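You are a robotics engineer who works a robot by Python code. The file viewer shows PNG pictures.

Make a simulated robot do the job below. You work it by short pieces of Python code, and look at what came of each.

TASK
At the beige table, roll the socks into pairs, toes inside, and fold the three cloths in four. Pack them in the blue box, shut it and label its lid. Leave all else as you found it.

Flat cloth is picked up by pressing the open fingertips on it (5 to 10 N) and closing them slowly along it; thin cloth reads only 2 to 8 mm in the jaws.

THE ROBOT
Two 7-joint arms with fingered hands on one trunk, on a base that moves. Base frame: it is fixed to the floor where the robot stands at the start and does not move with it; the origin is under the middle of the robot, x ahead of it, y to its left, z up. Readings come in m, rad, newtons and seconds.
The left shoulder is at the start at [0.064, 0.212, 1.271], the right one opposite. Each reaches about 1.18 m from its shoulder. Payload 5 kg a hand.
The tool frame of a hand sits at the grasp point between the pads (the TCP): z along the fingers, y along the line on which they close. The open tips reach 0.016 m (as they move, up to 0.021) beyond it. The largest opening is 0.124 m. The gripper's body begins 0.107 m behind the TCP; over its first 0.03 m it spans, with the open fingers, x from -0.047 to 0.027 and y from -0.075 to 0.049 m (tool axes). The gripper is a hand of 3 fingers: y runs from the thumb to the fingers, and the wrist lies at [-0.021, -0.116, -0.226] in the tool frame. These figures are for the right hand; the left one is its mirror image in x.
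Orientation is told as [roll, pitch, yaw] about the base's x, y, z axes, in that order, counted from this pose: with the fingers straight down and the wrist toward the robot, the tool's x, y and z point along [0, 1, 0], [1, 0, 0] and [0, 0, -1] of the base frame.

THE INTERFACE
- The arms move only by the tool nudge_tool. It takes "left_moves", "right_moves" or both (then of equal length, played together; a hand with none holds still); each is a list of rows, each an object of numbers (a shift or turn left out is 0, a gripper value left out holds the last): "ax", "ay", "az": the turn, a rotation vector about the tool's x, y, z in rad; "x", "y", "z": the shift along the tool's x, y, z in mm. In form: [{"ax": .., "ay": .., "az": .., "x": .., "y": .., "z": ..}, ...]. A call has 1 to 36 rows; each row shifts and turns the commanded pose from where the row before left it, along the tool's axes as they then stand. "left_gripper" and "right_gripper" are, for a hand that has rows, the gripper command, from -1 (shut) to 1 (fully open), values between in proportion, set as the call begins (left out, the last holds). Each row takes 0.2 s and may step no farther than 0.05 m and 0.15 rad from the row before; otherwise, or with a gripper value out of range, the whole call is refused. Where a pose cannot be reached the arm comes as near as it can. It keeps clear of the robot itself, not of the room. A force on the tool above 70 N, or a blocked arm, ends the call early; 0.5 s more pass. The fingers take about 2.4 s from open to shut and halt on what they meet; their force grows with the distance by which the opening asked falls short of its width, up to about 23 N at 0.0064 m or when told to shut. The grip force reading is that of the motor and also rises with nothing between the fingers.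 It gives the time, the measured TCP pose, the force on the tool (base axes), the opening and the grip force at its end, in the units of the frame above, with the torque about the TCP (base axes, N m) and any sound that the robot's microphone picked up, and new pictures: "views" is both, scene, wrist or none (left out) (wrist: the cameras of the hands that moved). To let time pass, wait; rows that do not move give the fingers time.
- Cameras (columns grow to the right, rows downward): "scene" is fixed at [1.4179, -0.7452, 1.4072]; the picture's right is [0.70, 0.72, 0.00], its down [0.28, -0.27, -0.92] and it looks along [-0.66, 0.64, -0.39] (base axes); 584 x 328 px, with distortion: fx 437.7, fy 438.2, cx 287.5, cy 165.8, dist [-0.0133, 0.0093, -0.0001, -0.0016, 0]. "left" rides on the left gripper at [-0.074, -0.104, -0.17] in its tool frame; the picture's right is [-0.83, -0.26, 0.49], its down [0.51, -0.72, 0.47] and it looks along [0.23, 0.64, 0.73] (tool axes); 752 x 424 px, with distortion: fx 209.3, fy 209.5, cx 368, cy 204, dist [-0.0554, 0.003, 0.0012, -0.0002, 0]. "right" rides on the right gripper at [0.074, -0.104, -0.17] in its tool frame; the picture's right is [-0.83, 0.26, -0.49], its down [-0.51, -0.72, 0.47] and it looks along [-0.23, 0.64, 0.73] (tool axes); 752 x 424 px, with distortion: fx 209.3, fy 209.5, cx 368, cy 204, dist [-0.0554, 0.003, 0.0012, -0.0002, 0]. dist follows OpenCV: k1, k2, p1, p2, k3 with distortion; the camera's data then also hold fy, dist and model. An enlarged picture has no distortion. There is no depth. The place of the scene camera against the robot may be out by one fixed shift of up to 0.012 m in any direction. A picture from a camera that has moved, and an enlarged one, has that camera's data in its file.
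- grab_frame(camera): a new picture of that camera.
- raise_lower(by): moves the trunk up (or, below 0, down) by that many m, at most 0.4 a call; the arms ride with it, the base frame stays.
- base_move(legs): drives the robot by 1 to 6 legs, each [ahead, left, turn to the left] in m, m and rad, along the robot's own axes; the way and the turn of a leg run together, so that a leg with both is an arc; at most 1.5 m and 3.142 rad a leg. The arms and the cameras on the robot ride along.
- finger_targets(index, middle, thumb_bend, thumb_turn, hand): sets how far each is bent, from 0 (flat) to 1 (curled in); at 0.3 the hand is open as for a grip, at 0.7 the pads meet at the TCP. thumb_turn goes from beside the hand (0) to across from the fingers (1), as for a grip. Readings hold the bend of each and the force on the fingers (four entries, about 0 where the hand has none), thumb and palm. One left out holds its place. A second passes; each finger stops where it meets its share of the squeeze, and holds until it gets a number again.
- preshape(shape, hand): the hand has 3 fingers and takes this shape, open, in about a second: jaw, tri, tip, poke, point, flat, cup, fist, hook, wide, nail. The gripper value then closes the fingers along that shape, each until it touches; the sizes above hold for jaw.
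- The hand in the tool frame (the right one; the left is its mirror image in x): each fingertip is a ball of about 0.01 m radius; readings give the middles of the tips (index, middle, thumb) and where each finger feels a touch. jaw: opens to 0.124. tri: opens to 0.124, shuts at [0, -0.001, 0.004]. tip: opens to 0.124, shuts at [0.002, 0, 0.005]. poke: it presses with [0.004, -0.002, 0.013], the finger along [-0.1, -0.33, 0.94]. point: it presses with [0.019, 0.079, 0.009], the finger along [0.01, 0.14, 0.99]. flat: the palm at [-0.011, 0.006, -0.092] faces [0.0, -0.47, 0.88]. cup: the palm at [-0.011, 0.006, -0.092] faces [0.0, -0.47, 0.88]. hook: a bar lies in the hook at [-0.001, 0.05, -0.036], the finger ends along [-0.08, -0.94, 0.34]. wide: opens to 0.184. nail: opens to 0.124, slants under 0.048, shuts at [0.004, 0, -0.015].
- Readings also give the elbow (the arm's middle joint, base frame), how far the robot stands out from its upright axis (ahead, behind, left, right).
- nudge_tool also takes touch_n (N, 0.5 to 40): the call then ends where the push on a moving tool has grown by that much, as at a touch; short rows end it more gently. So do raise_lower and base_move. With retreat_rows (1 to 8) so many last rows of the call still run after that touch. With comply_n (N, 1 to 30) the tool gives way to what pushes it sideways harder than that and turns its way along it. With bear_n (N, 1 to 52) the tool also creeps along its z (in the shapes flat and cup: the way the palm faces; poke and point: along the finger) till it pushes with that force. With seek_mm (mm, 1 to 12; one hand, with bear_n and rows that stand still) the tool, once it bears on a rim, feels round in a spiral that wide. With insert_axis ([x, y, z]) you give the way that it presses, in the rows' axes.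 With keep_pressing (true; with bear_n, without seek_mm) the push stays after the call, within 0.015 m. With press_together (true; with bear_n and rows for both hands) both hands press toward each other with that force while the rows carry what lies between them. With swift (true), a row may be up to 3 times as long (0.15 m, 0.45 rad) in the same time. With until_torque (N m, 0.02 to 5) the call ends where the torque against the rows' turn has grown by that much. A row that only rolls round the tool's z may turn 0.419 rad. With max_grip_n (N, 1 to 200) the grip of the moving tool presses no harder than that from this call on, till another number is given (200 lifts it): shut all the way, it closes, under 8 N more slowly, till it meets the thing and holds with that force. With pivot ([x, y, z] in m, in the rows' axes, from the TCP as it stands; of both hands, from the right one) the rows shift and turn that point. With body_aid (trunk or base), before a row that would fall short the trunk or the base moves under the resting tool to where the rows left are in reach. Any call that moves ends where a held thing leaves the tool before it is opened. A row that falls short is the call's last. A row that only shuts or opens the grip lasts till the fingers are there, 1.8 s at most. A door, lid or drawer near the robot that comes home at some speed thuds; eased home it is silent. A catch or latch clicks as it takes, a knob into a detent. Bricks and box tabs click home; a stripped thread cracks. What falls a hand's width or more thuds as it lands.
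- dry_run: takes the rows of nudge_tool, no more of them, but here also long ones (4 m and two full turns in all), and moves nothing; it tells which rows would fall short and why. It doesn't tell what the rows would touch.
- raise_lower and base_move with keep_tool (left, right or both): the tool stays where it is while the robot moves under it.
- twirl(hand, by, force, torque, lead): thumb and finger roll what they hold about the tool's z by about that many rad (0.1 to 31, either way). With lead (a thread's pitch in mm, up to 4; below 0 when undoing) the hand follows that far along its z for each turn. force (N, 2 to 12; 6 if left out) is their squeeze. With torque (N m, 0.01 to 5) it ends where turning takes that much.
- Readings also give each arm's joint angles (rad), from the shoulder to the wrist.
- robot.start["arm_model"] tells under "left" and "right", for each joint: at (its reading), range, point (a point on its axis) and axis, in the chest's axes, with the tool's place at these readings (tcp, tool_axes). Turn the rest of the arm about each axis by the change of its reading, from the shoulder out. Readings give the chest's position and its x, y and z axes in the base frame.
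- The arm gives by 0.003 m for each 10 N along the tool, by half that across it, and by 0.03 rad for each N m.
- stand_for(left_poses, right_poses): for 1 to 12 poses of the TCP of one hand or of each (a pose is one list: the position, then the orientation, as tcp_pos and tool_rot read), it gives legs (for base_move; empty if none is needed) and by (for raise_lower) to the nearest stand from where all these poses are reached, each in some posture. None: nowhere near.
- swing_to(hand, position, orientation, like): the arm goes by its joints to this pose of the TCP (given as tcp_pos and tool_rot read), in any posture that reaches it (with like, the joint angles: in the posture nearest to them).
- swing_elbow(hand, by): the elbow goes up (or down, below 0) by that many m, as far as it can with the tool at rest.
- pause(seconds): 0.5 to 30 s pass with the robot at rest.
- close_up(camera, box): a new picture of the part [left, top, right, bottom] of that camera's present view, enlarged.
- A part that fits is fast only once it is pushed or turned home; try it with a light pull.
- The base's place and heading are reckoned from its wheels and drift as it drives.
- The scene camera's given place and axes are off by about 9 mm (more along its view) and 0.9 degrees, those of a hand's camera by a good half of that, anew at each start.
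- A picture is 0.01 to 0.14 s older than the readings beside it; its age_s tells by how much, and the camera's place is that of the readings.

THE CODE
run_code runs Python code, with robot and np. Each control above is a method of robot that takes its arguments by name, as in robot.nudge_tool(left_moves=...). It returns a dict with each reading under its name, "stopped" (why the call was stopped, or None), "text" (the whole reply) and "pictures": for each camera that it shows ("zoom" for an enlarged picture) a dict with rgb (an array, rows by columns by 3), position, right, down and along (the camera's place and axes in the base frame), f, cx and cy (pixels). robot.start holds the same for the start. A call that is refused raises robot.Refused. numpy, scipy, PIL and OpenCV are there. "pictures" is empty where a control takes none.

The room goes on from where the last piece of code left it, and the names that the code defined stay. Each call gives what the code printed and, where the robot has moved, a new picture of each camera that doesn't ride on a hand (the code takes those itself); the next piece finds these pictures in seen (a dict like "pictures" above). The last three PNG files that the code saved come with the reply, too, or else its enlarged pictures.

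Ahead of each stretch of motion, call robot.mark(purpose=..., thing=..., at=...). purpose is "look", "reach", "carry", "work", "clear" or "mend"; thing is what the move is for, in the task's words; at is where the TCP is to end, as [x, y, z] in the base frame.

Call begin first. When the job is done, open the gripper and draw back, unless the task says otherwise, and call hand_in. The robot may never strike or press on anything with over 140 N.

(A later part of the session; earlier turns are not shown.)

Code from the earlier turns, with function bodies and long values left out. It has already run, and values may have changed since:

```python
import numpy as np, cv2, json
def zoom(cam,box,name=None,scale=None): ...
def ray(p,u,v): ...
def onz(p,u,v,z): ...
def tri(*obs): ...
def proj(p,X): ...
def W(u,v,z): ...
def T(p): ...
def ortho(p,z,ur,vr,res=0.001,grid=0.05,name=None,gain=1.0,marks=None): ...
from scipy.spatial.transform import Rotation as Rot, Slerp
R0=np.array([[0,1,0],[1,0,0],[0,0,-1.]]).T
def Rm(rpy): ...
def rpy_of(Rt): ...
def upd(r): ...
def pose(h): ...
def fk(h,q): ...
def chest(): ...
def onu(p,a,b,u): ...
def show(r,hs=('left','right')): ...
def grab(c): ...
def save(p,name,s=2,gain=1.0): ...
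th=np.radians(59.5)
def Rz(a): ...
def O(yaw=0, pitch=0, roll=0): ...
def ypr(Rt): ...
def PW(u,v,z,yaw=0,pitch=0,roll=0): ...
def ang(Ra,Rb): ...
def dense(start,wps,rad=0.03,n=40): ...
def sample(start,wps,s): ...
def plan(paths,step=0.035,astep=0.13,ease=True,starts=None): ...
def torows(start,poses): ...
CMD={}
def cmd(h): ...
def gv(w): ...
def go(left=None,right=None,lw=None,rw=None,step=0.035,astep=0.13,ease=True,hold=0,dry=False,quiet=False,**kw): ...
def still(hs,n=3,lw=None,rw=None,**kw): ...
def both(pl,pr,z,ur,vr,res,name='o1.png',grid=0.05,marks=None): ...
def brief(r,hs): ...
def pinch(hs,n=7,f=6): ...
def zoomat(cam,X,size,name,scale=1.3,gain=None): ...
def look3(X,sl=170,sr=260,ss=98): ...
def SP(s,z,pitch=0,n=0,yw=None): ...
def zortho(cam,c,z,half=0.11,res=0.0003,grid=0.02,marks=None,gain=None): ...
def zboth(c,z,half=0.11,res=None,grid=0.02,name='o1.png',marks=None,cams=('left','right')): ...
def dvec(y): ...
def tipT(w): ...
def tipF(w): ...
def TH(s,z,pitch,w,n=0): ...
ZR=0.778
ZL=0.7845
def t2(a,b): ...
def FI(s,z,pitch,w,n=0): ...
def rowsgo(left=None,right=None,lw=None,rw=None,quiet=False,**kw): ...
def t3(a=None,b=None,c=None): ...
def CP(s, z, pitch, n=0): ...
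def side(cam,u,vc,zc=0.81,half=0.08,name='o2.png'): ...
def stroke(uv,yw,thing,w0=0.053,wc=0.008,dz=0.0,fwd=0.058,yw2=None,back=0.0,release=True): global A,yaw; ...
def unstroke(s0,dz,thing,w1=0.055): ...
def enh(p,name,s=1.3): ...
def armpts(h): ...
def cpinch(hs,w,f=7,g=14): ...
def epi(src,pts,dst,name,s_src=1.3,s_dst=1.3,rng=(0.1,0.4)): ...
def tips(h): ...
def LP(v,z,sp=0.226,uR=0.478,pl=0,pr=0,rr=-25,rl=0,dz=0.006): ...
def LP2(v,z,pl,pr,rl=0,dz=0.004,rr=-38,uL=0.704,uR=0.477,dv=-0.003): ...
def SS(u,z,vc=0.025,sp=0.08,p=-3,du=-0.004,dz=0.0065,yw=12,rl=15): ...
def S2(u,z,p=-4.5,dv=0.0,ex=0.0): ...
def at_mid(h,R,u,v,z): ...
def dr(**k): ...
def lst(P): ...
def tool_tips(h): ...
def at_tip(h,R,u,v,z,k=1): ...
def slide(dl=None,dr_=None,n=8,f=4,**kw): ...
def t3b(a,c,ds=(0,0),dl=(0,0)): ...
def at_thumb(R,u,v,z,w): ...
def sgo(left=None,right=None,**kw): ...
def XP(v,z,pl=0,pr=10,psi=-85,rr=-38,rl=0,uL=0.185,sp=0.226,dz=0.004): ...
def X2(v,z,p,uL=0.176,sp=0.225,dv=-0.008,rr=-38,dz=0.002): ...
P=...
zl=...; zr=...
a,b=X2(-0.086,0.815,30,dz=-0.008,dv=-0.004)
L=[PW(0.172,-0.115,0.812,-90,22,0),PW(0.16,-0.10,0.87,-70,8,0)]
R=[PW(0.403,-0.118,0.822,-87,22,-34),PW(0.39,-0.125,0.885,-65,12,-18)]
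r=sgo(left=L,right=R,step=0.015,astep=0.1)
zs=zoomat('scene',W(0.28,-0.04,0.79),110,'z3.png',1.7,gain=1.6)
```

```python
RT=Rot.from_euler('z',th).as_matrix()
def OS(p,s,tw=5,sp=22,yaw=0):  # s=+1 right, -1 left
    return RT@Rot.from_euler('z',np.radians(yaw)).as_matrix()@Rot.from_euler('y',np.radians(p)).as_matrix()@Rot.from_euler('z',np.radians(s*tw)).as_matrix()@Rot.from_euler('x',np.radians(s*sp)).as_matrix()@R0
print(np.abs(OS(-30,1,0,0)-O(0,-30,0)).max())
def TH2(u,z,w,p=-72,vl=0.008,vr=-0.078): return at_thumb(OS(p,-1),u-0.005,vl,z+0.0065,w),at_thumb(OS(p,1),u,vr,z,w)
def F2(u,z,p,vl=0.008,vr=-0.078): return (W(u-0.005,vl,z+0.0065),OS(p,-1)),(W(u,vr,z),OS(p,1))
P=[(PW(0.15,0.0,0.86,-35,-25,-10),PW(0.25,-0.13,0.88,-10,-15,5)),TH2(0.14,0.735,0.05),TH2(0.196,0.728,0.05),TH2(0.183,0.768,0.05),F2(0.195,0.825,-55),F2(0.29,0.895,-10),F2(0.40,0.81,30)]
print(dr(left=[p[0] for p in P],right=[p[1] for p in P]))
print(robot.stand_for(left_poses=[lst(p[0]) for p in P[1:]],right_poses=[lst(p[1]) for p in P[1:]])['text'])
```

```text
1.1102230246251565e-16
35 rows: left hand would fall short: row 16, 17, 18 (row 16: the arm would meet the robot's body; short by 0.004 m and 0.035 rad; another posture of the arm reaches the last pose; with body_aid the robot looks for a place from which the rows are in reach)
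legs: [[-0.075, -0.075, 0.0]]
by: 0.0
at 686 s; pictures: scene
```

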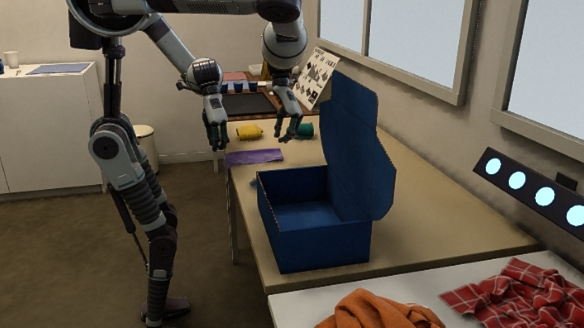

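```python
robot.mark(purpose='reach',thing='purple cloth',at=list(W(0.14,-0.09,0.77)))
r=upd(robot.base_move(legs=[[-0.12,-0.05,0.0]])); CMD.clear(); brief(r,['left','right']); print(r['robot x, y, heading'],T(np.array(list(r['robot x, y, heading'][:2])+[0])))
P=[(PW(0.09,-0.03,0.85,-40,-30,-10),PW(0.19,-0.14,0.87,-25,-22,0)),TH2(0.13,0.745,0.05),TH2(0.196,0.728,0.05),TH2(0.183,0.768,0.05),F2(0.195,0.825,-55),F2(0.29,0.895,-10),F2(0.40,0.81,30)]
print(dr(left=[p[0] for p in P],right=[p[1] for p in P]))
def clear(L,R,step=0.035,astep=0.13):
    pl,st=plan({'left':L,'right':R},step,astep,True); out=[]
    pts=lambda s:[np.array(x) for x in ([s*0.074,-0.104,-0.17],[-s*0.01,-0.02,-0.13],[0,0.03,-0.05],[0,-0.04,-0.06],[0,0,0],[-s*0.021,-0.116,-0.226])]
    for (p1,R1),(p2,R2) in zip(pl['left'],pl['right']):
        out.append(round(min(np.linalg.norm(p1+R1@a-p2-R2@b) for a in pts(-1) for b in pts(1)),3))
    return out
print(clear([p[0] for p in P[:2]],[p[1] for p in P[:2]]))
```

```text
t=687.8 stopped=None
 left: [ 0.0404 -0.1498  0.8702] ypr=[-70.2   7.9  -0. ] F=[ 0.6 -0.2 -0.3] w=0.0207 gf=0.2 ff=[0.1, 0.0, 0.0, 0.0, 0.0, 0.0] elb=[0.01 0.37 1.01] q=[ 0.7   0.5  -1.36  2.33  0.51 -1.39  0.34]
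 right: [ 0.2707 -0.1746  0.8849] ypr=[-65.   12.  -17.8] F=[-0.2 -4.  -1.6] w=0.0204 gf=0.2 ff=[0.0, 0.1, 0.0, 0.0, 0.0, 0.1] elb=[ 0.21 -0.46  1.37] q=[ 1.75  0.5  -2.18  1.92  1.37 -1.52  2.48] 
[-0.0779, -0.2283, 1.046] [-0.2362 -0.0488  0.    ]
35 rows: right hand would fall short: row 10, 11, 12, 13, 14, 15, 16, 17 (row 10: joint 3, 6 at its end (1 is at the shoulder); short by 0.013 m and 0.122 rad; another posture of the arm reaches the last pose; with body_aid the robot looks for a place from which the rows are in reach)
[np.float64(0.212), np.float64(0.188), np.float64(0.161), np.float64(0.137), np.float64(0.116), np.float64(0.1), np.float64(0.084), np.float64(0.07), np.float64(0.068), np.float64(0.072), np.float64(0.083), np.float64(0.097), np.float64(0.099), np.float64(0.092), np.float64(0.089), np.float64(0.088), np.float64(0.084), np.float64(0.082)]
at 688 s; pictures: scene
```

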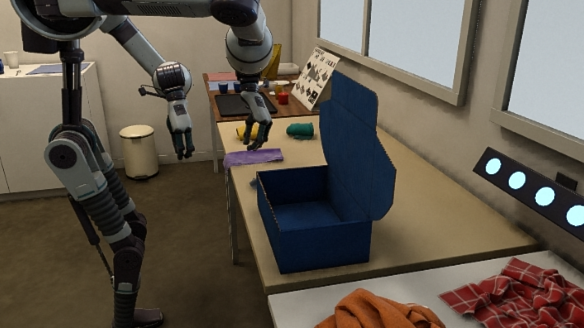

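```python
rest=[TH2(0.13,0.745,0.05),TH2(0.196,0.728,0.05),TH2(0.183,0.768,0.05),F2(0.195,0.825,-55),F2(0.29,0.895,-10),F2(0.40,0.81,30)]
for R1_ in ([PW(0.26,-0.18,0.885,0,0,10),PW(0.17,-0.14,0.84,15,-35,10)],[PW(0.26,-0.18,0.885,20,0,15),PW(0.17,-0.14,0.84,25,-35,15)],[PW(0.26,-0.18,0.885,-10,10,15),PW(0.17,-0.14,0.84,35,-20,20)]):
    L1_=[PW(0.07,-0.04,0.87,-45,-5,-10),PW(0.10,0.01,0.83,-28,-40,-12)]
    print(dr(left=L1_+[p[0] for p in rest],right=R1_+[p[1] for p in rest]),min(clear(L1_+[rest[0][0]],R1_+[rest[0][1]])))
```

```text
38 rows: every row is in reach 0.082
41 rows: every row is in reach 0.082
41 rows: every row is in reach 0.082
at 688 s; pictures: scene
```

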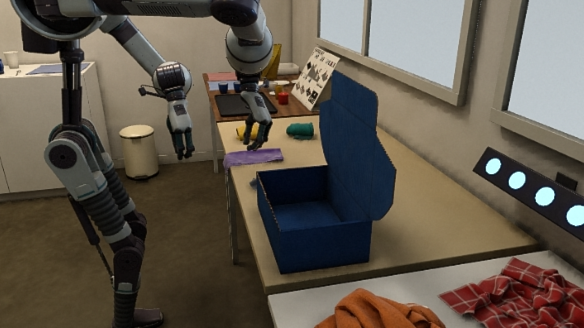

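```python
L1_=[PW(0.07,-0.04,0.87,-45,-5,-10),PW(0.10,0.01,0.83,-28,-40,-12),rest[0][0]]
R1_=[PW(0.26,-0.18,0.885,0,0,10),PW(0.17,-0.14,0.84,15,-35,10),rest[0][1]]
r=sgo(left=L1_,right=R1_,lw=0.052,rw=0.052)
zl,zr,zs=look3(W(0.19,-0.04,0.765),260,260,90); print(tips('left'),tips('right'))
```

```text
t=693.7 stopped=None
 left: [0.1329 0.0054 0.7871] ypr=[-16.2 -71.4  -6.4] F=[ 1.9  1.3 -0.1] w=0.0503 gf=0.0 ff=[0.1, 0.0, 0.1, 0.0, 0.0, 0.0] elb=[-0.44  0.29  0.96] q=[-0.4   0.29 -0.38  1.77  0.14  0.75 -0.07]
 right: [ 0.1379 -0.0763  0.7806] ypr=[ 15.5 -71.5   7.5] F=[ 2.5 -0.5  2.9] w=0.05 gf=0.0 ff=[0.0, 0.0, 0.0, 0.0, 0.0, 0.1] elb=[-0.01 -0.52  1.03] q=[ 0.74  0.64 -2.1   1.74 -1.61 -1.66  2.25] 
  err left [-0.7 -0.6  0.4] 0.2
  err right [-0.6 -0.3  0.4] 0.3
[[ 0.1453 -0.0072  0.8193]
 [ 0.1534  0.0143  0.8191]
 [ 0.1252  0.0064  0.7509]] [[ 0.1495 -0.0635  0.8128]
 [ 0.1596 -0.0859  0.812 ]
 [ 0.13   -0.0772  0.744 ]]
at 694 s; pictures: scene, z1.png, z2.png, z3.png
```

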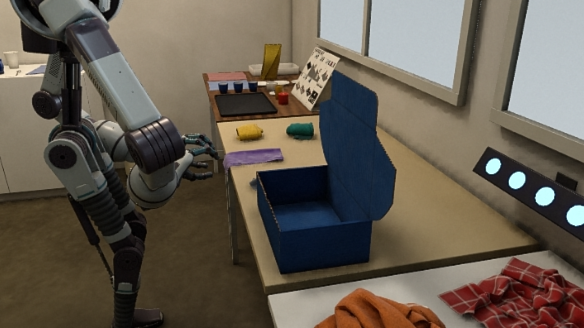

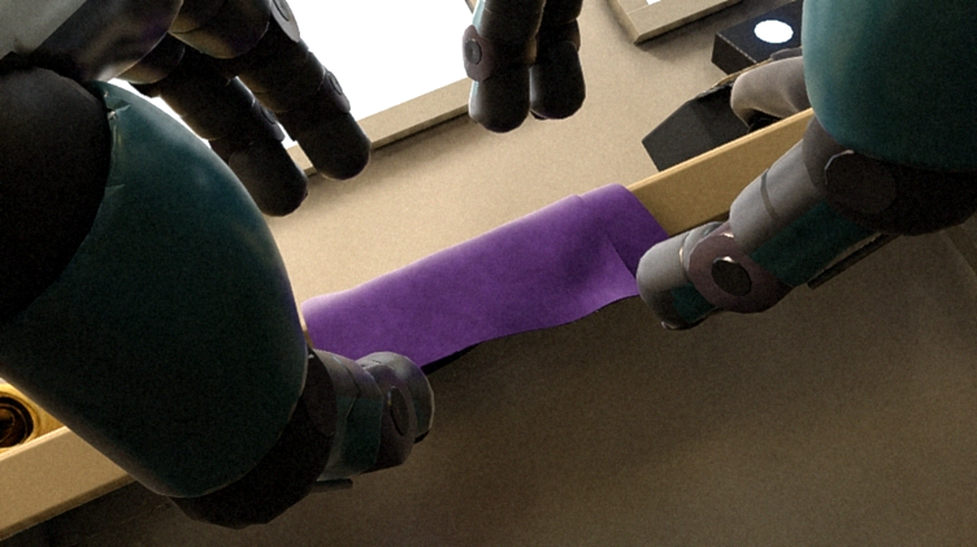

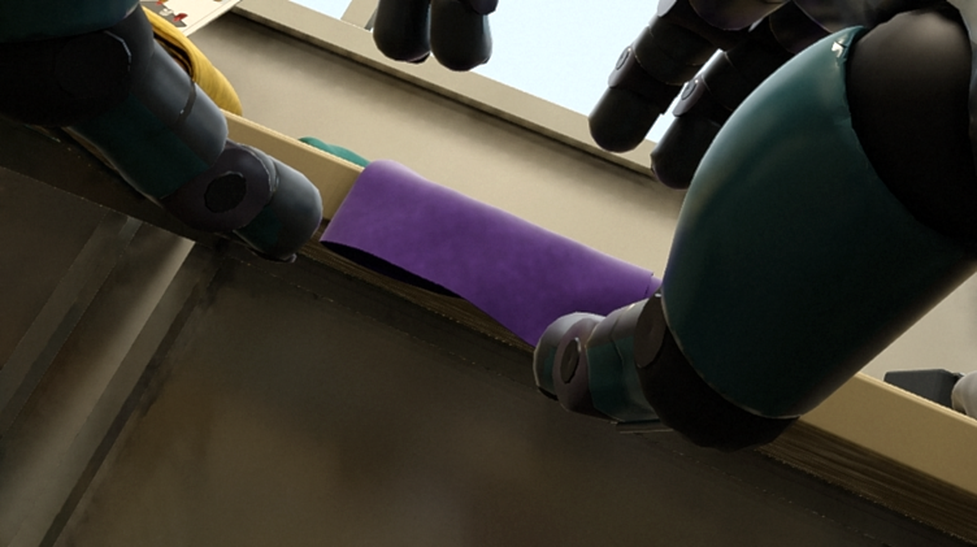

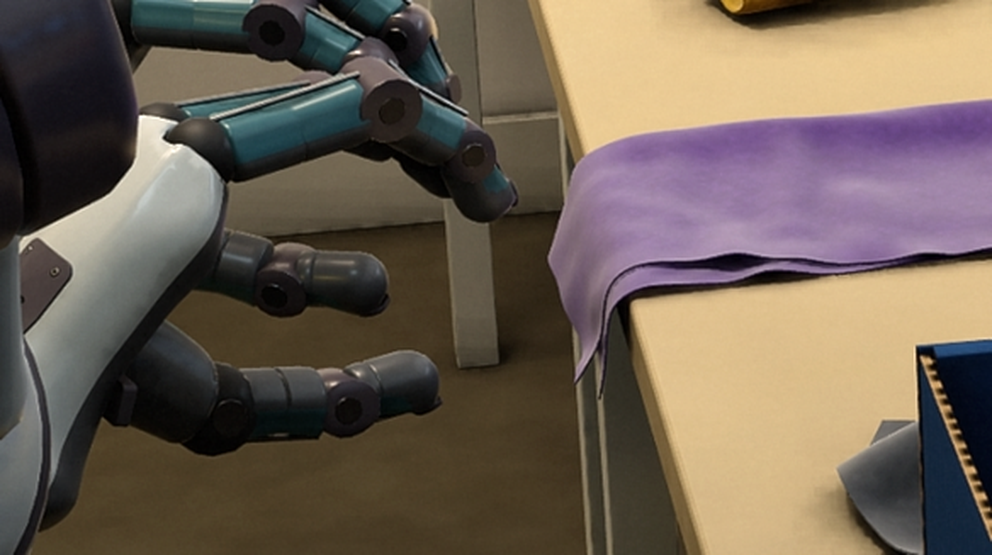

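```python
dsr=(proj(zs,W(*tips('right')[2]))*1.7)[0]-np.array([408,381]); dsl=(proj(zs,W(*tips('left')[2]))*1.7)[0]-np.array([357,283]); print(dsr,dsl)
S=lambda a,b,d=dsr:(a+d[0],b+d[1])
print('fold corner R',t3(None,(321,240),S(548,258)))
print('top tip L',t3((641,293),None,S(577,383,dsl)))
print('edge pt: bottom side L',t3((622,184),None,S(628,297,dsl)),' top side L',t3((578,196),None,S(622,268,dsl)),' R',t3(None,(653,272),S(622,268)))
print('table edge R',[T(onz(zs,S(a,b)[0]/1.7,S(a,b)[1]/1.7,ZR)).round(3) for a,b in [(632,303),(700,545),(582,155)]])
print('table edge L',[T(onz(zs,S(a,b,dsl)[0]/1.7,S(a,b,dsl)[1]/1.7,ZL)).round(3) for a,b in [(632,303),(700,545),(582,155)]])
for v in (-0.095,-0.105):
    for a,b in [(577,383),(600,398)]:
        o,d=ray(zs,S(a,b)[0]/1.7,S(a,b)[1]/1.7); o_=T(o); d_=T(d); print(v,(o_+d_*(v-o_[1])/d_[1]).round(4))
print(T(onu(zr,368/1.3,165/1.3,0.203)),T(onu(zl,304/1.3,303/1.3,0.2)))
```

```text
[-71.5158  18.3033] [-51.8958   6.2579]
fold corner R (array([0.1852, 0.017 , 0.7484]), [0.0027, 0.0027])
top tip L (array([ 0.1919, -0.0864,  0.7401]), [0.0046, 0.0046])
edge pt: bottom side L (array([ 0.2094, -0.1073,  0.7782]), [0.0049, 0.0049])  top side L (array([ 0.2097, -0.0894,  0.7809]), [0.0053, 0.0053])  R (array([ 0.2027, -0.09  ,  0.7844]), [0.0011, 0.0011])
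table edge R [array([ 0.204, -0.108,  0.778]), array([ 0.204, -0.298,  0.778]), array([0.201, 0.032, 0.778])]
table edge L [array([ 0.21 , -0.115,  0.784]), array([ 0.209, -0.304,  0.784]), array([0.208, 0.025, 0.784])]
-0.095 [ 0.1851 -0.095   0.7451]
-0.095 [ 0.1924 -0.095   0.7387]
-0.105 [ 0.1843 -0.105   0.7495]
-0.105 [ 0.1916 -0.105   0.7432]
[0.203  0.023  0.7825] [0.2    0.0207 0.778 ]
at 694 s; pictures: none, as the robot has not moved
```

```python
b=T(onu(zr,900/1.3,466/1.3,0.204)); print(b,T(onz(zr,870/1.3,515/1.3,b[2])),T(onu(zr,930/1.3,403/1.3,0.204)))
def TH2(u,z,w=0.05,p=-72,vl=0.001,vr=-0.072,du=0.004,dz=0.006): return at_thumb(OS(p,-1),u+du,vl,z+dz,w),at_thumb(OS(p,1),u,vr,z,w)
P=[TH2(0.155,0.728),TH2(0.197,0.727)]
r=sgo(left=[p[0] for p in P],right=[p[1] for p in P],step=0.016)
print(tips('left'),tips('right'))
zl,zr,zs=look3(W(0.19,-0.04,0.755),240,240,70)
```

```text
[ 0.204  -0.187   0.7572] [-6.1118  2.1468  0.7572] [ 0.204  -0.1923  0.7798]
t=695.4 stopped=None
 left: [ 0.2099 -0.0005  0.7676] ypr=[-15.2 -71.4  -7.6] F=[ 1.8  1.2 -0.2] w=0.0503 gf=0.0 ff=[0.0, 0.0, 0.0, 0.0, 0.0, 0.0] elb=[-0.37  0.27  0.93] q=[-0.25  0.26 -0.39  1.64  0.15  0.72 -0.03]
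 right: [ 0.2056 -0.0698  0.7622] ypr=[ 16.2 -71.3   6.3] F=[ 1.9 -0.4  2.4] w=0.05 gf=0.0 ff=[0.0, 0.0, 0.1, 0.1, 0.1, 0.0] elb=[ 0.01 -0.5   1.03] q=[ 0.78  0.6  -2.05  1.63 -1.54 -1.6   2.33] 
  err left [ 0.4  0.5 -0.6] 0.2
  err right [ 0.1  0.1 -0. ] 0.3
[[ 0.2223 -0.013   0.7998]
 [ 0.2305  0.0085  0.7995]
 [ 0.2022  0.0003  0.7314]] [[ 0.2173 -0.0569  0.7943]
 [ 0.2272 -0.0794  0.7937]
 [ 0.1977 -0.071   0.7256]]
at 695 s; pictures: scene, z1.png, z2.png, z3.png
```

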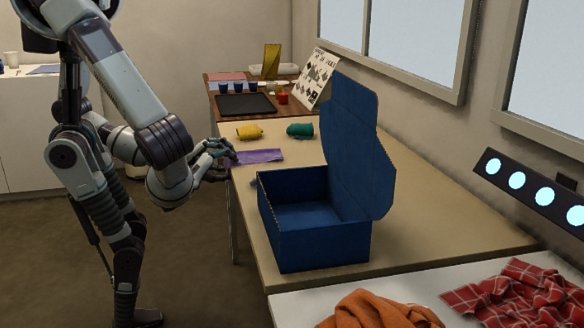

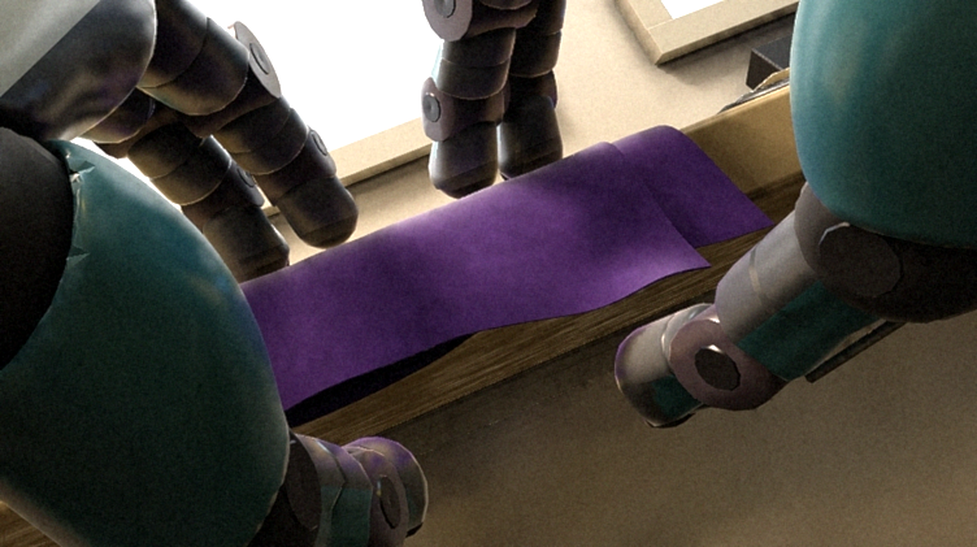

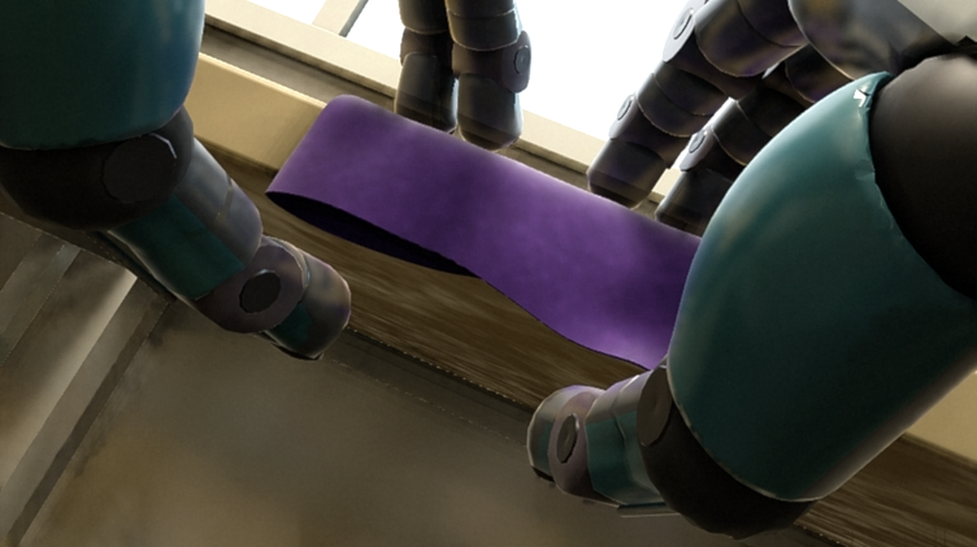

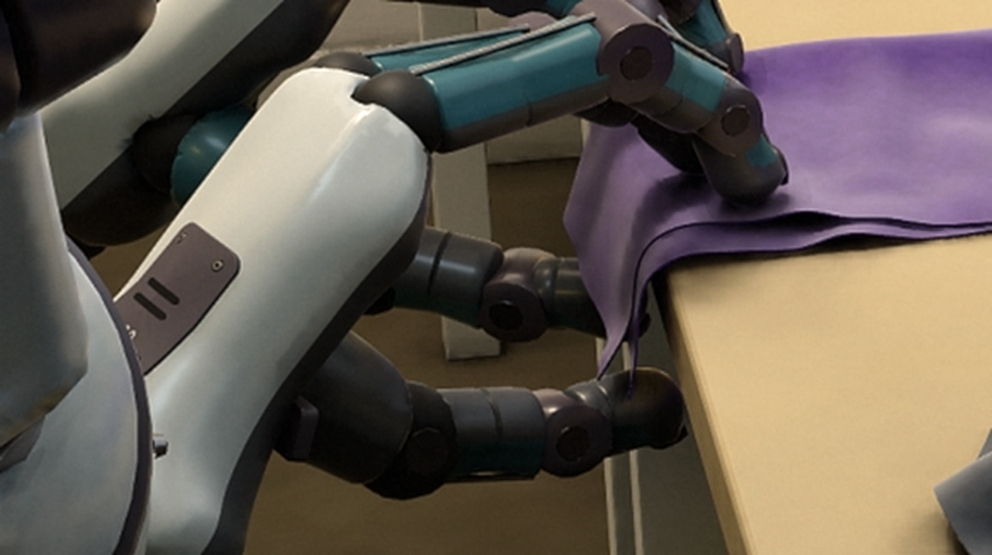

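```python
P=[TH2(0.198,0.735,dz=0.009,du=0.003),TH2(0.190,0.743,dz=0.008,du=0.003),TH2(0.183,0.754,dz=0.007,du=0.004),TH2(0.179,0.768,dz=0.005,du=0.004)]
r=go(left=[p[0] for p in P],right=[p[1] for p in P],step=0.007)
print(tips('left'),tips('right'))
zl,zr,zs=look3(W(0.18,-0.04,0.775),240,240,70)
```

```text
t=697.6 stopped=None
 left: [ 0.191  -0.001   0.8092] ypr=[-15.3 -71.4  -7.5] F=[ 1.8  1.3 -0.5] w=0.0503 gf=0.0 ff=[0.0, 0.0, 0.1, 0.1, 0.0, 0.0] elb=[-0.4   0.28  0.94] q=[-0.32  0.28 -0.38  1.78  0.16  0.65 -0.05]
 right: [ 0.1876 -0.0701  0.803 ] ypr=[ 15.9 -71.2   6.8] F=[ 2.5 -0.4  2.6] w=0.05 gf=0.0 ff=[0.0, 0.0, 0.1, 0.0, 0.1, 0.0] elb=[ 0.01 -0.52  1.05] q=[ 0.8   0.65 -2.06  1.77 -1.56 -1.59  2.25] 
  err left [-0.5  0.1  1. ] 0.2
  err right [ 0.1 -0.1 -0.2] 0.1
[[ 0.2035 -0.0134  0.8414]
 [ 0.2117  0.0081  0.8411]
 [ 0.1833 -0.0002  0.773 ]] [[ 0.1994 -0.0571  0.8351]
 [ 0.2094 -0.0796  0.8344]
 [ 0.1796 -0.0712  0.7664]]
at 698 s; pictures: scene, z1.png, z2.png, z3.png
```

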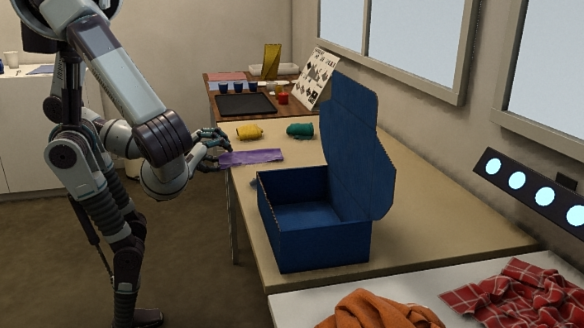

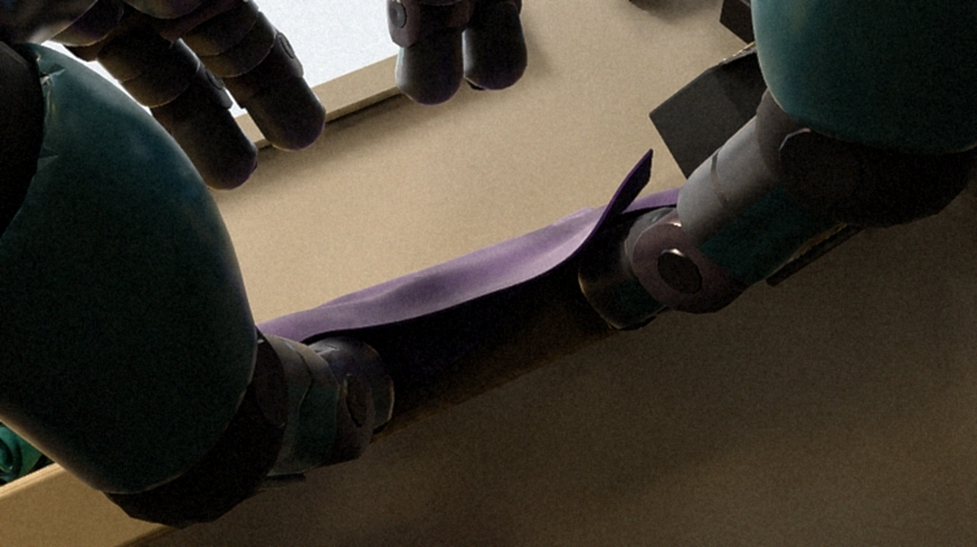

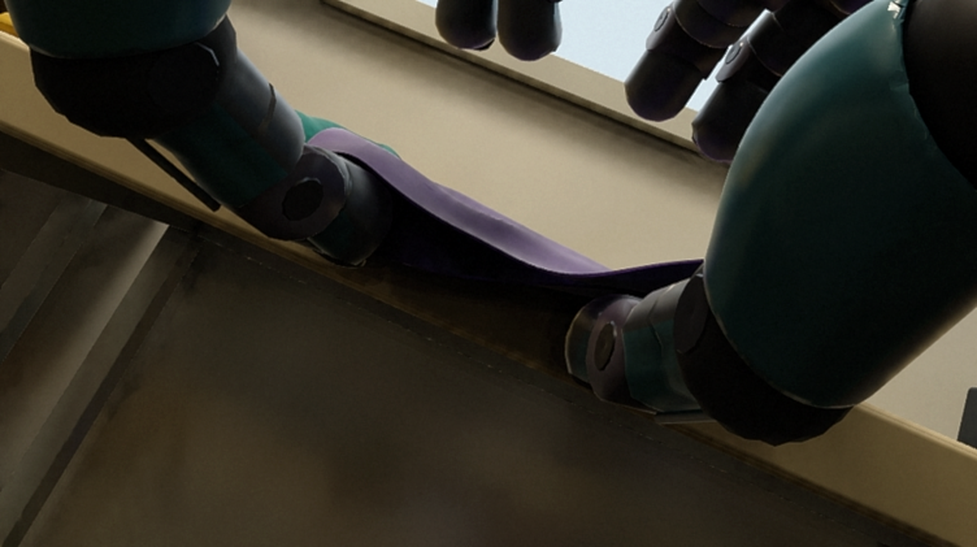

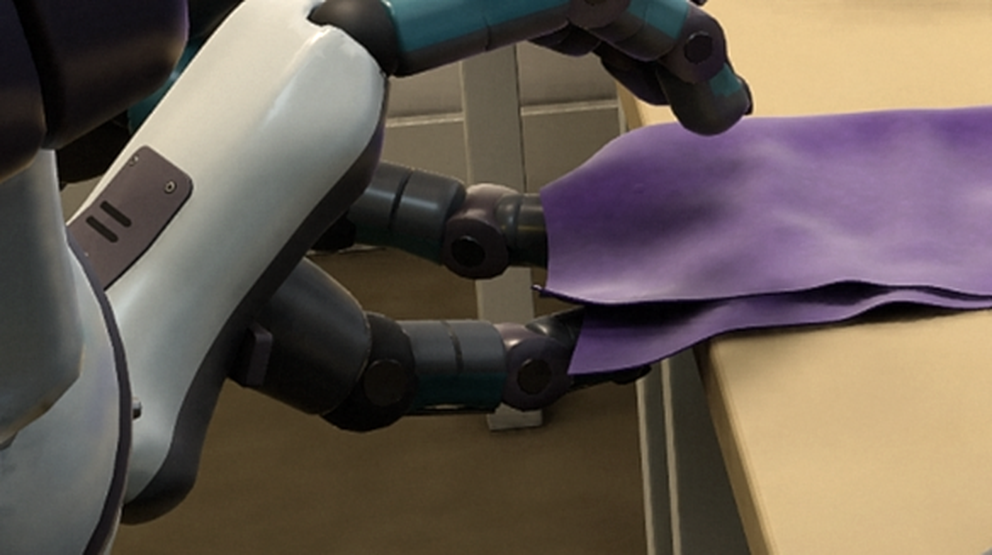

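```python
a,b=TH2(0.185,0.772,dz=0.008,du=0.008)
r=go(left=[a],right=[b],step=0.004)
print(tips('left'),tips('right'))
zl,zr,zs=look3(W(0.18,-0.04,0.78),240,240,60)
for h,d in (('left',dsl),('right',dsr)): print(proj(zs,W(*tips(h)[2]))*1.7-d*1.5)
```

```text
t=699.0 stopped=None
 left: [ 0.202  -0.0015  0.8144] ypr=[-16.8 -71.4  -5.9] F=[ 1.7  1.1 -0.2] w=0.0503 gf=0.0 ff=[0.1, 0.0, 0.0, 0.0, 0.0, 0.1] elb=[-0.4   0.28  0.94] q=[-0.3   0.28 -0.38  1.79  0.16  0.62 -0.05]
 right: [ 0.1937 -0.0697  0.808 ] ypr=[ 15.7 -71.2   7. ] F=[ 2.2 -0.3  2.7] w=0.05 gf=0.1 ff=[0.0, 0.0, 0.0, 0.0, 0.1, 0.0] elb=[ 0.01 -0.53  1.05] q=[ 0.81  0.66 -2.05  1.78 -1.55 -1.58  2.25] 
  err left [ 0.5 -0.4 -0.8] 0.4
  err right [0.2 0.2 0.8] 0.2
[[ 0.2144 -0.0142  0.8465]
 [ 0.2225  0.0073  0.8464]
 [ 0.1943 -0.0004  0.7782]] [[ 0.2055 -0.0569  0.8401]
 [ 0.2155 -0.0793  0.8394]
 [ 0.1857 -0.0708  0.7714]]
[[628.4414 219.9173]]
[[651.5841 344.5612]]
at 699 s; pictures: scene, z1.png, z2.png, z3.png
```

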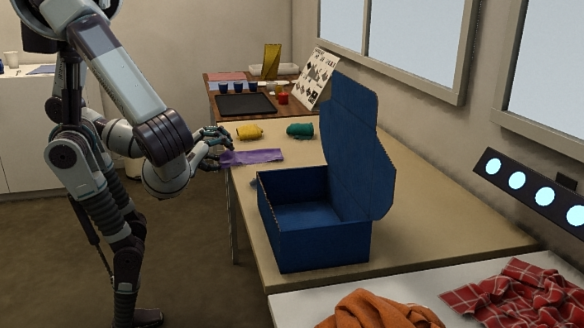

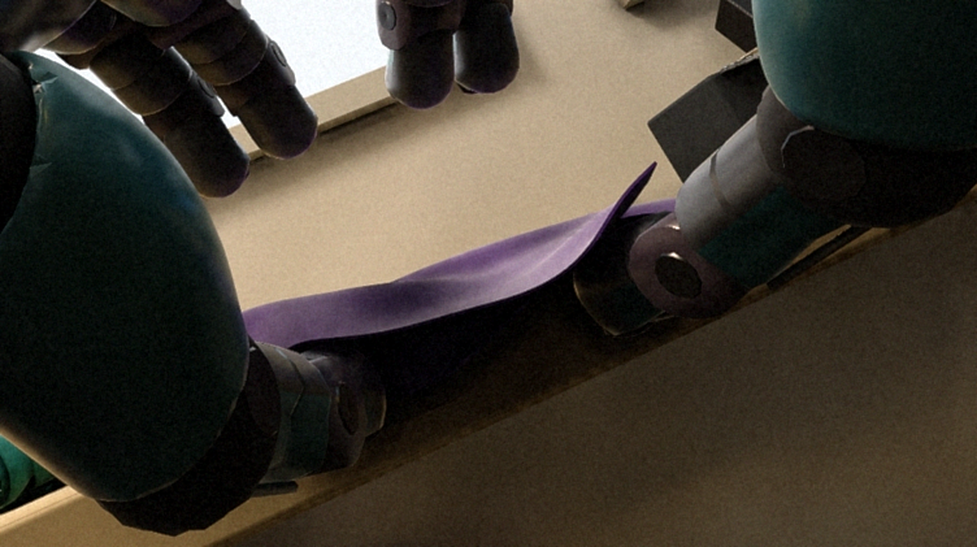

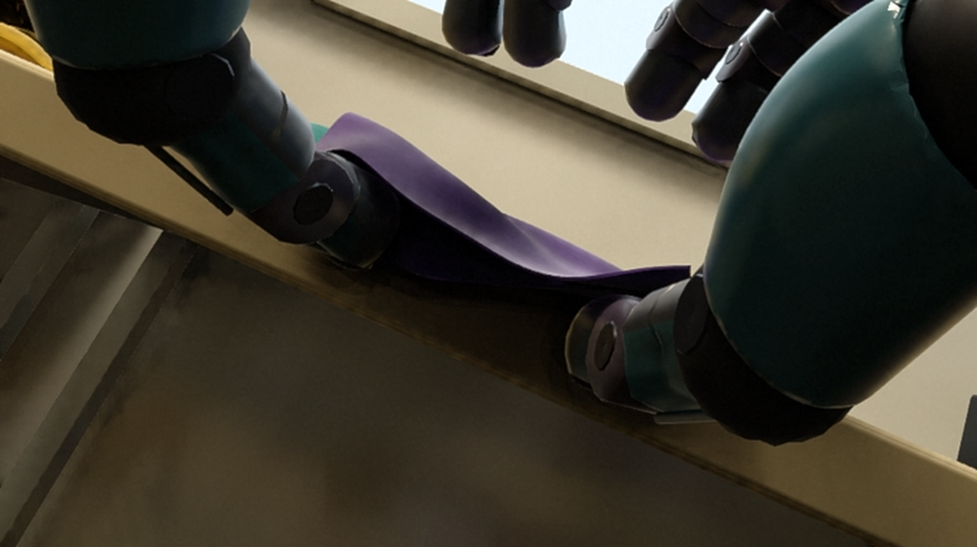

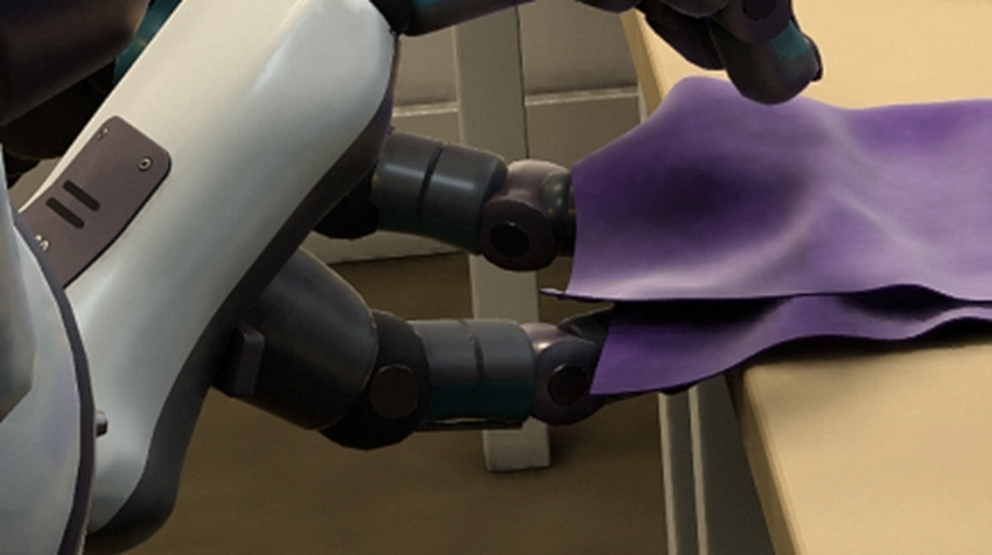

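```python
def close_on_thumb(hs,extra=(0,0,0),n=(0.15,0.35,0.55,0.75,0.92,1,1,1),g=16):
    a={}
    for h in hs:
        p,Rr=pose(h); y=tool_tips(h)[2][1]; d=Rr@np.array([0,y+0.0105,0])+W(*extra)-W(0,0,0)
        a[h]=[(p+d*s,Rr) for s in n]
    return rowsgo(**a,**{('lw' if h=='left' else 'rw'):0.0 for h in hs},max_grip_n=g)
r=close_on_thumb(['left','right'],extra=(0,0,0.002))
print(tips('left'),tips('right'))
zl,zr,zs=look3(W(0.19,-0.04,0.785),220,220,60)
```

```text
t=701.1 stopped=None
 left: [0.193  0.0005 0.7918] ypr=[-16.8 -71.4  -5.9] F=[ 2.   0.9 -0.3] w=0.0 gf=0.1 ff=[0.0, 0.0, 0.0, 0.0, 0.0, 0.0] elb=[-0.4   0.28  0.94] q=[-0.3   0.27 -0.38  1.73  0.15  0.68 -0.04]
 right: [ 0.185  -0.0724  0.7849] ypr=[ 15.8 -71.3   6.9] F=[ 0.6 -0.5  6.3] w=0.0 gf=0.0 ff=[0.0, 0.1, 0.1, 0.1, 0.0, 0.1] elb=[ 0.01 -0.52  1.04] q=[ 0.79  0.64 -2.06  1.71 -1.56 -1.61  2.28] 
[[ 0.1978 -0.0097  0.7998]
 [ 0.2049  0.0115  0.7946]
 [ 0.1926  0.0002  0.7793]] [[ 0.1892 -0.0614  0.7942]
 [ 0.198  -0.0847  0.7873]
 [ 0.1845 -0.0722  0.7724]]
at 704 s; pictures: scene, z1.png, z2.png, z3.png
```

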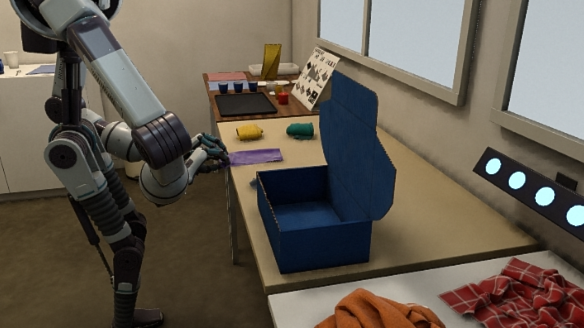

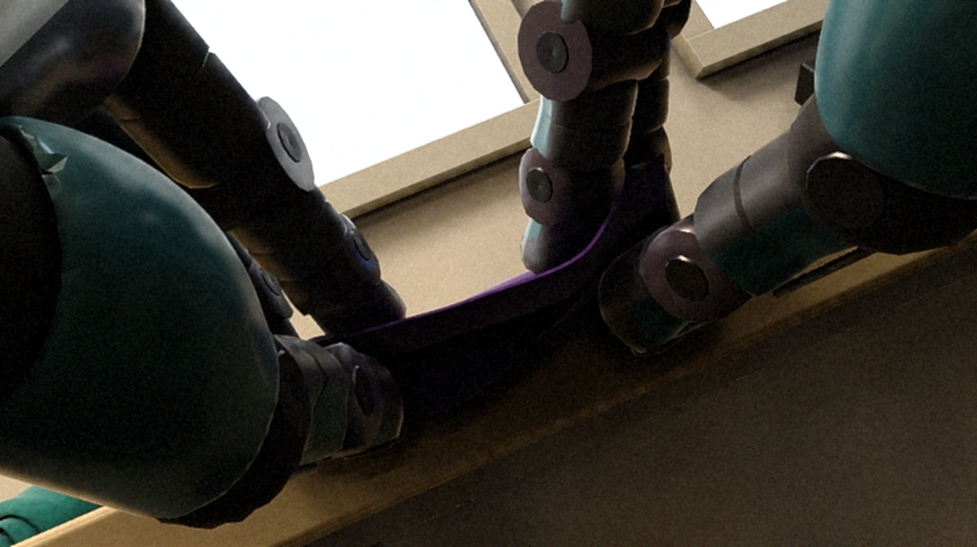

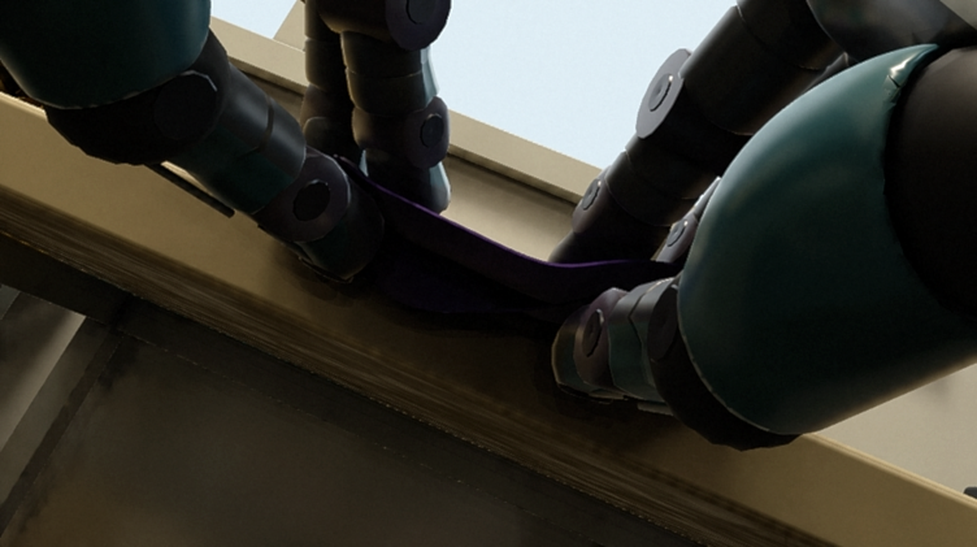

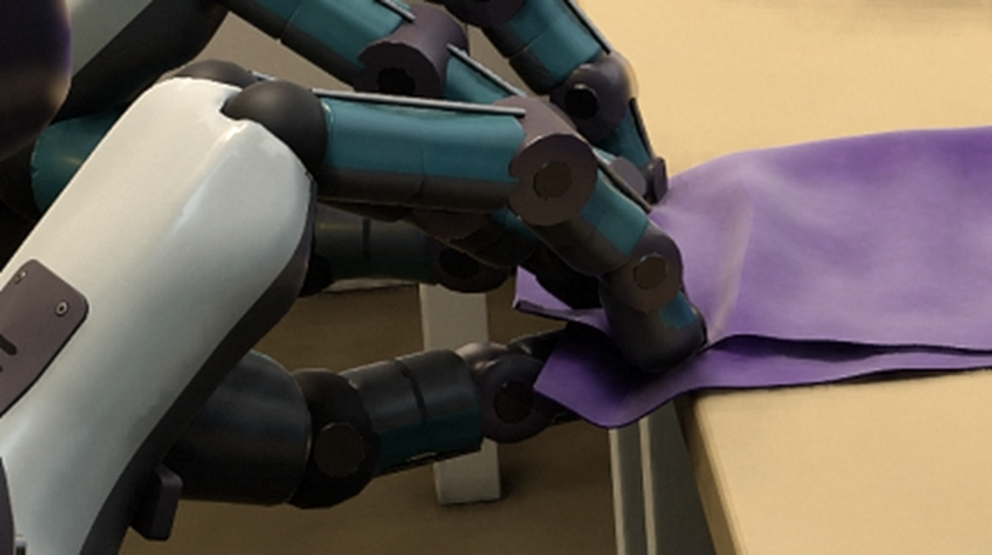

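```python
robot.mark(purpose='work',thing='purple cloth',at=list(W(0.40,-0.07,0.81)))
pl_,Rl_=pose('left'); pr_,Rr2=pose('right')
up=np.array([0,0,1.0])
r=rowsgo(left=[(pl_+up*z,Rl_) for z in (0.003,0.006,0.009,0.012)],right=[(pr_+up*z,Rr2) for z in (0.005,0.01,0.014,0.018)])
zl,zr,zs=look3(W(0.19,-0.04,0.795),220,220,60)
```

```text
t=705.5 stopped=None
 left: [0.1931 0.001  0.8037] ypr=[-16.8 -71.4  -5.9] F=[ 1.7  0.7 -0.4] w=0.0 gf=16.1 ff=[0.1, 0.1, 0.1, 0.0, 0.1, 0.0] elb=[-0.4   0.28  0.94] q=[-0.31  0.28 -0.38  1.77  0.15  0.65 -0.05]
 right: [ 0.1858 -0.0721  0.8022] ypr=[ 15.9 -71.2   6.8] F=[ 2.2 -0.1  2.5] w=0.0 gf=15.9 ff=[0.2, 0.0, 0.0, 0.0, 0.0, 0.0] elb=[ 0.01 -0.52  1.05] q=[ 0.8   0.66 -2.06  1.76 -1.56 -1.59  2.26]
at 706 s; pictures: scene, z1.png, z2.png, z3.png
```

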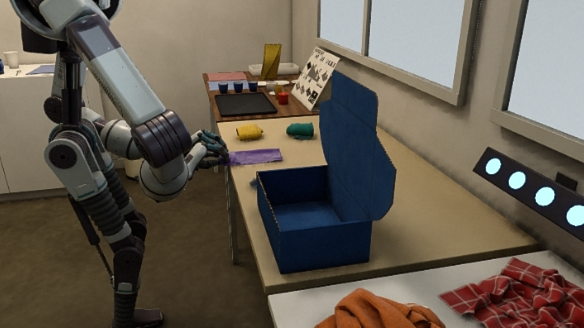

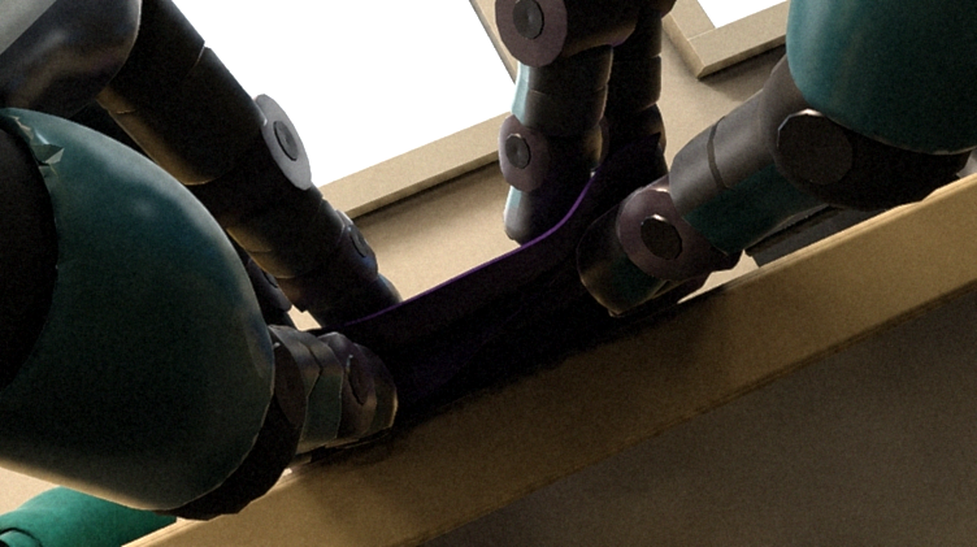

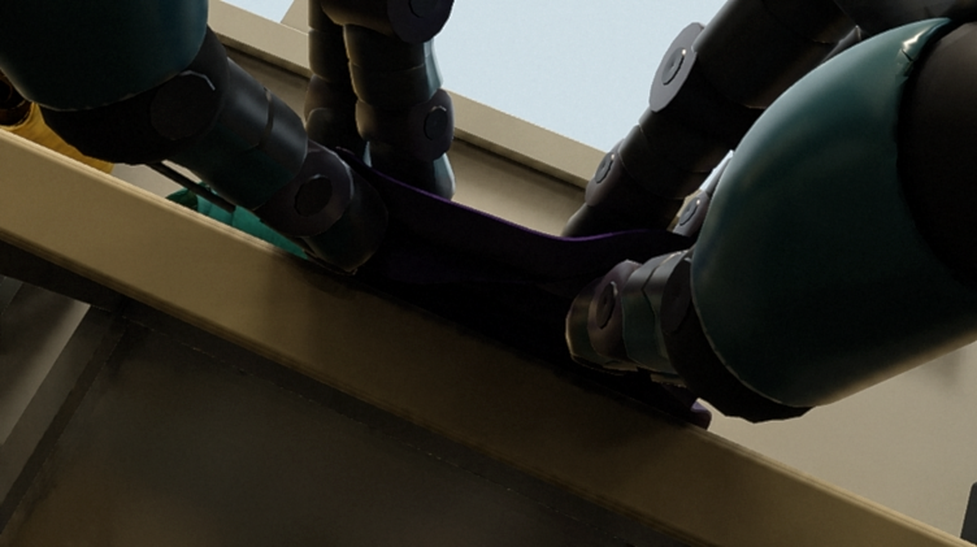

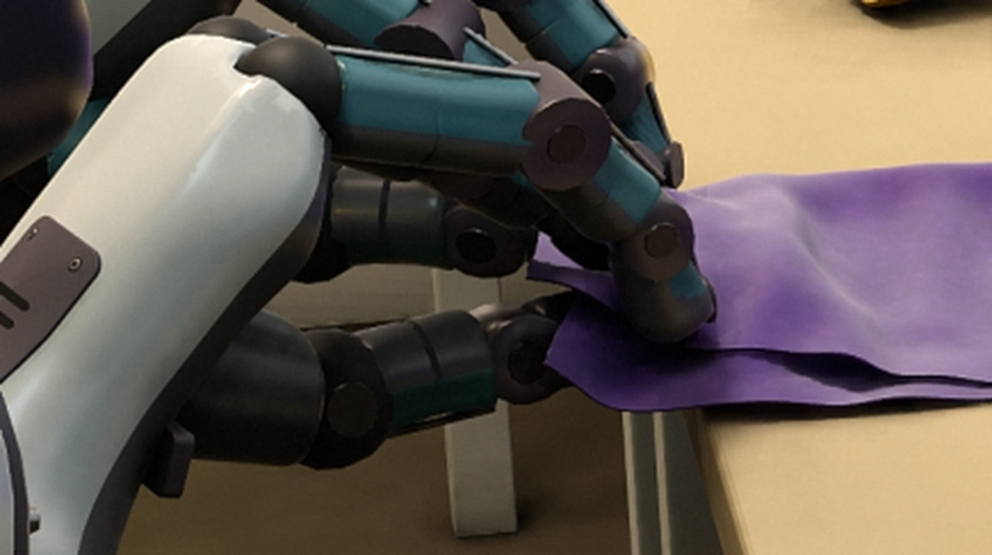

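```python
def F2(u,z,p,vl=0.001,vr=-0.072,du=0.006,dz=0.004): return (W(u+du,vl,z+dz),OS(p,-1)),(W(u,vr,z),OS(p,1))
P=[F2(0.205,0.845,-54),F2(0.245,0.88,-30),F2(0.30,0.892,-3)]
print(dr(left=[p[0] for p in P+[F2(0.35,0.868,18),F2(0.392,0.812,32)]],right=[p[1] for p in P+[F2(0.35,0.868,18),F2(0.392,0.812,32)]]))
r=sgo(left=[p[0] for p in P],right=[p[1] for p in P],step=0.018,astep=0.12)
if r: zl,zr,zs=look3(W(0.34,-0.04,0.81),300,300,90)
```

```text
16 rows: every row is in reach
t=709.0 stopped=None
 left: [0.3061 0.0015 0.8963] ypr=[ -5.2  -2.8 -21.9] F=[ 1.4 -1.5  0.1] w=0.0 gf=15.7 ff=[0.0, 0.0, 0.1, 0.1, 0.0, 0.0] elb=[-0.18  0.26  0.9 ] q=[ 0.16  0.22 -0.26  2.14  0.35 -1.31  0.43]
 right: [ 0.299  -0.0722  0.8931] ypr=[ 5.1 -3.2 21.9] F=[ 0.3 -1.3 -0.9] w=0.0 gf=16.1 ff=[0.1, 0.0, 0.0, 0.0, 0.0, 0.0] elb=[ 0.11 -0.59  1.26] q=[ 1.42  0.83 -1.94  2.15  0.22 -0.88  1.93] 
  err left [0.1 0.5 0.3] 0.3
  err right [-1.  -0.2  1.1] 0.3
at 712 s; pictures: scene, z1.png, z2.png, z3.png
```

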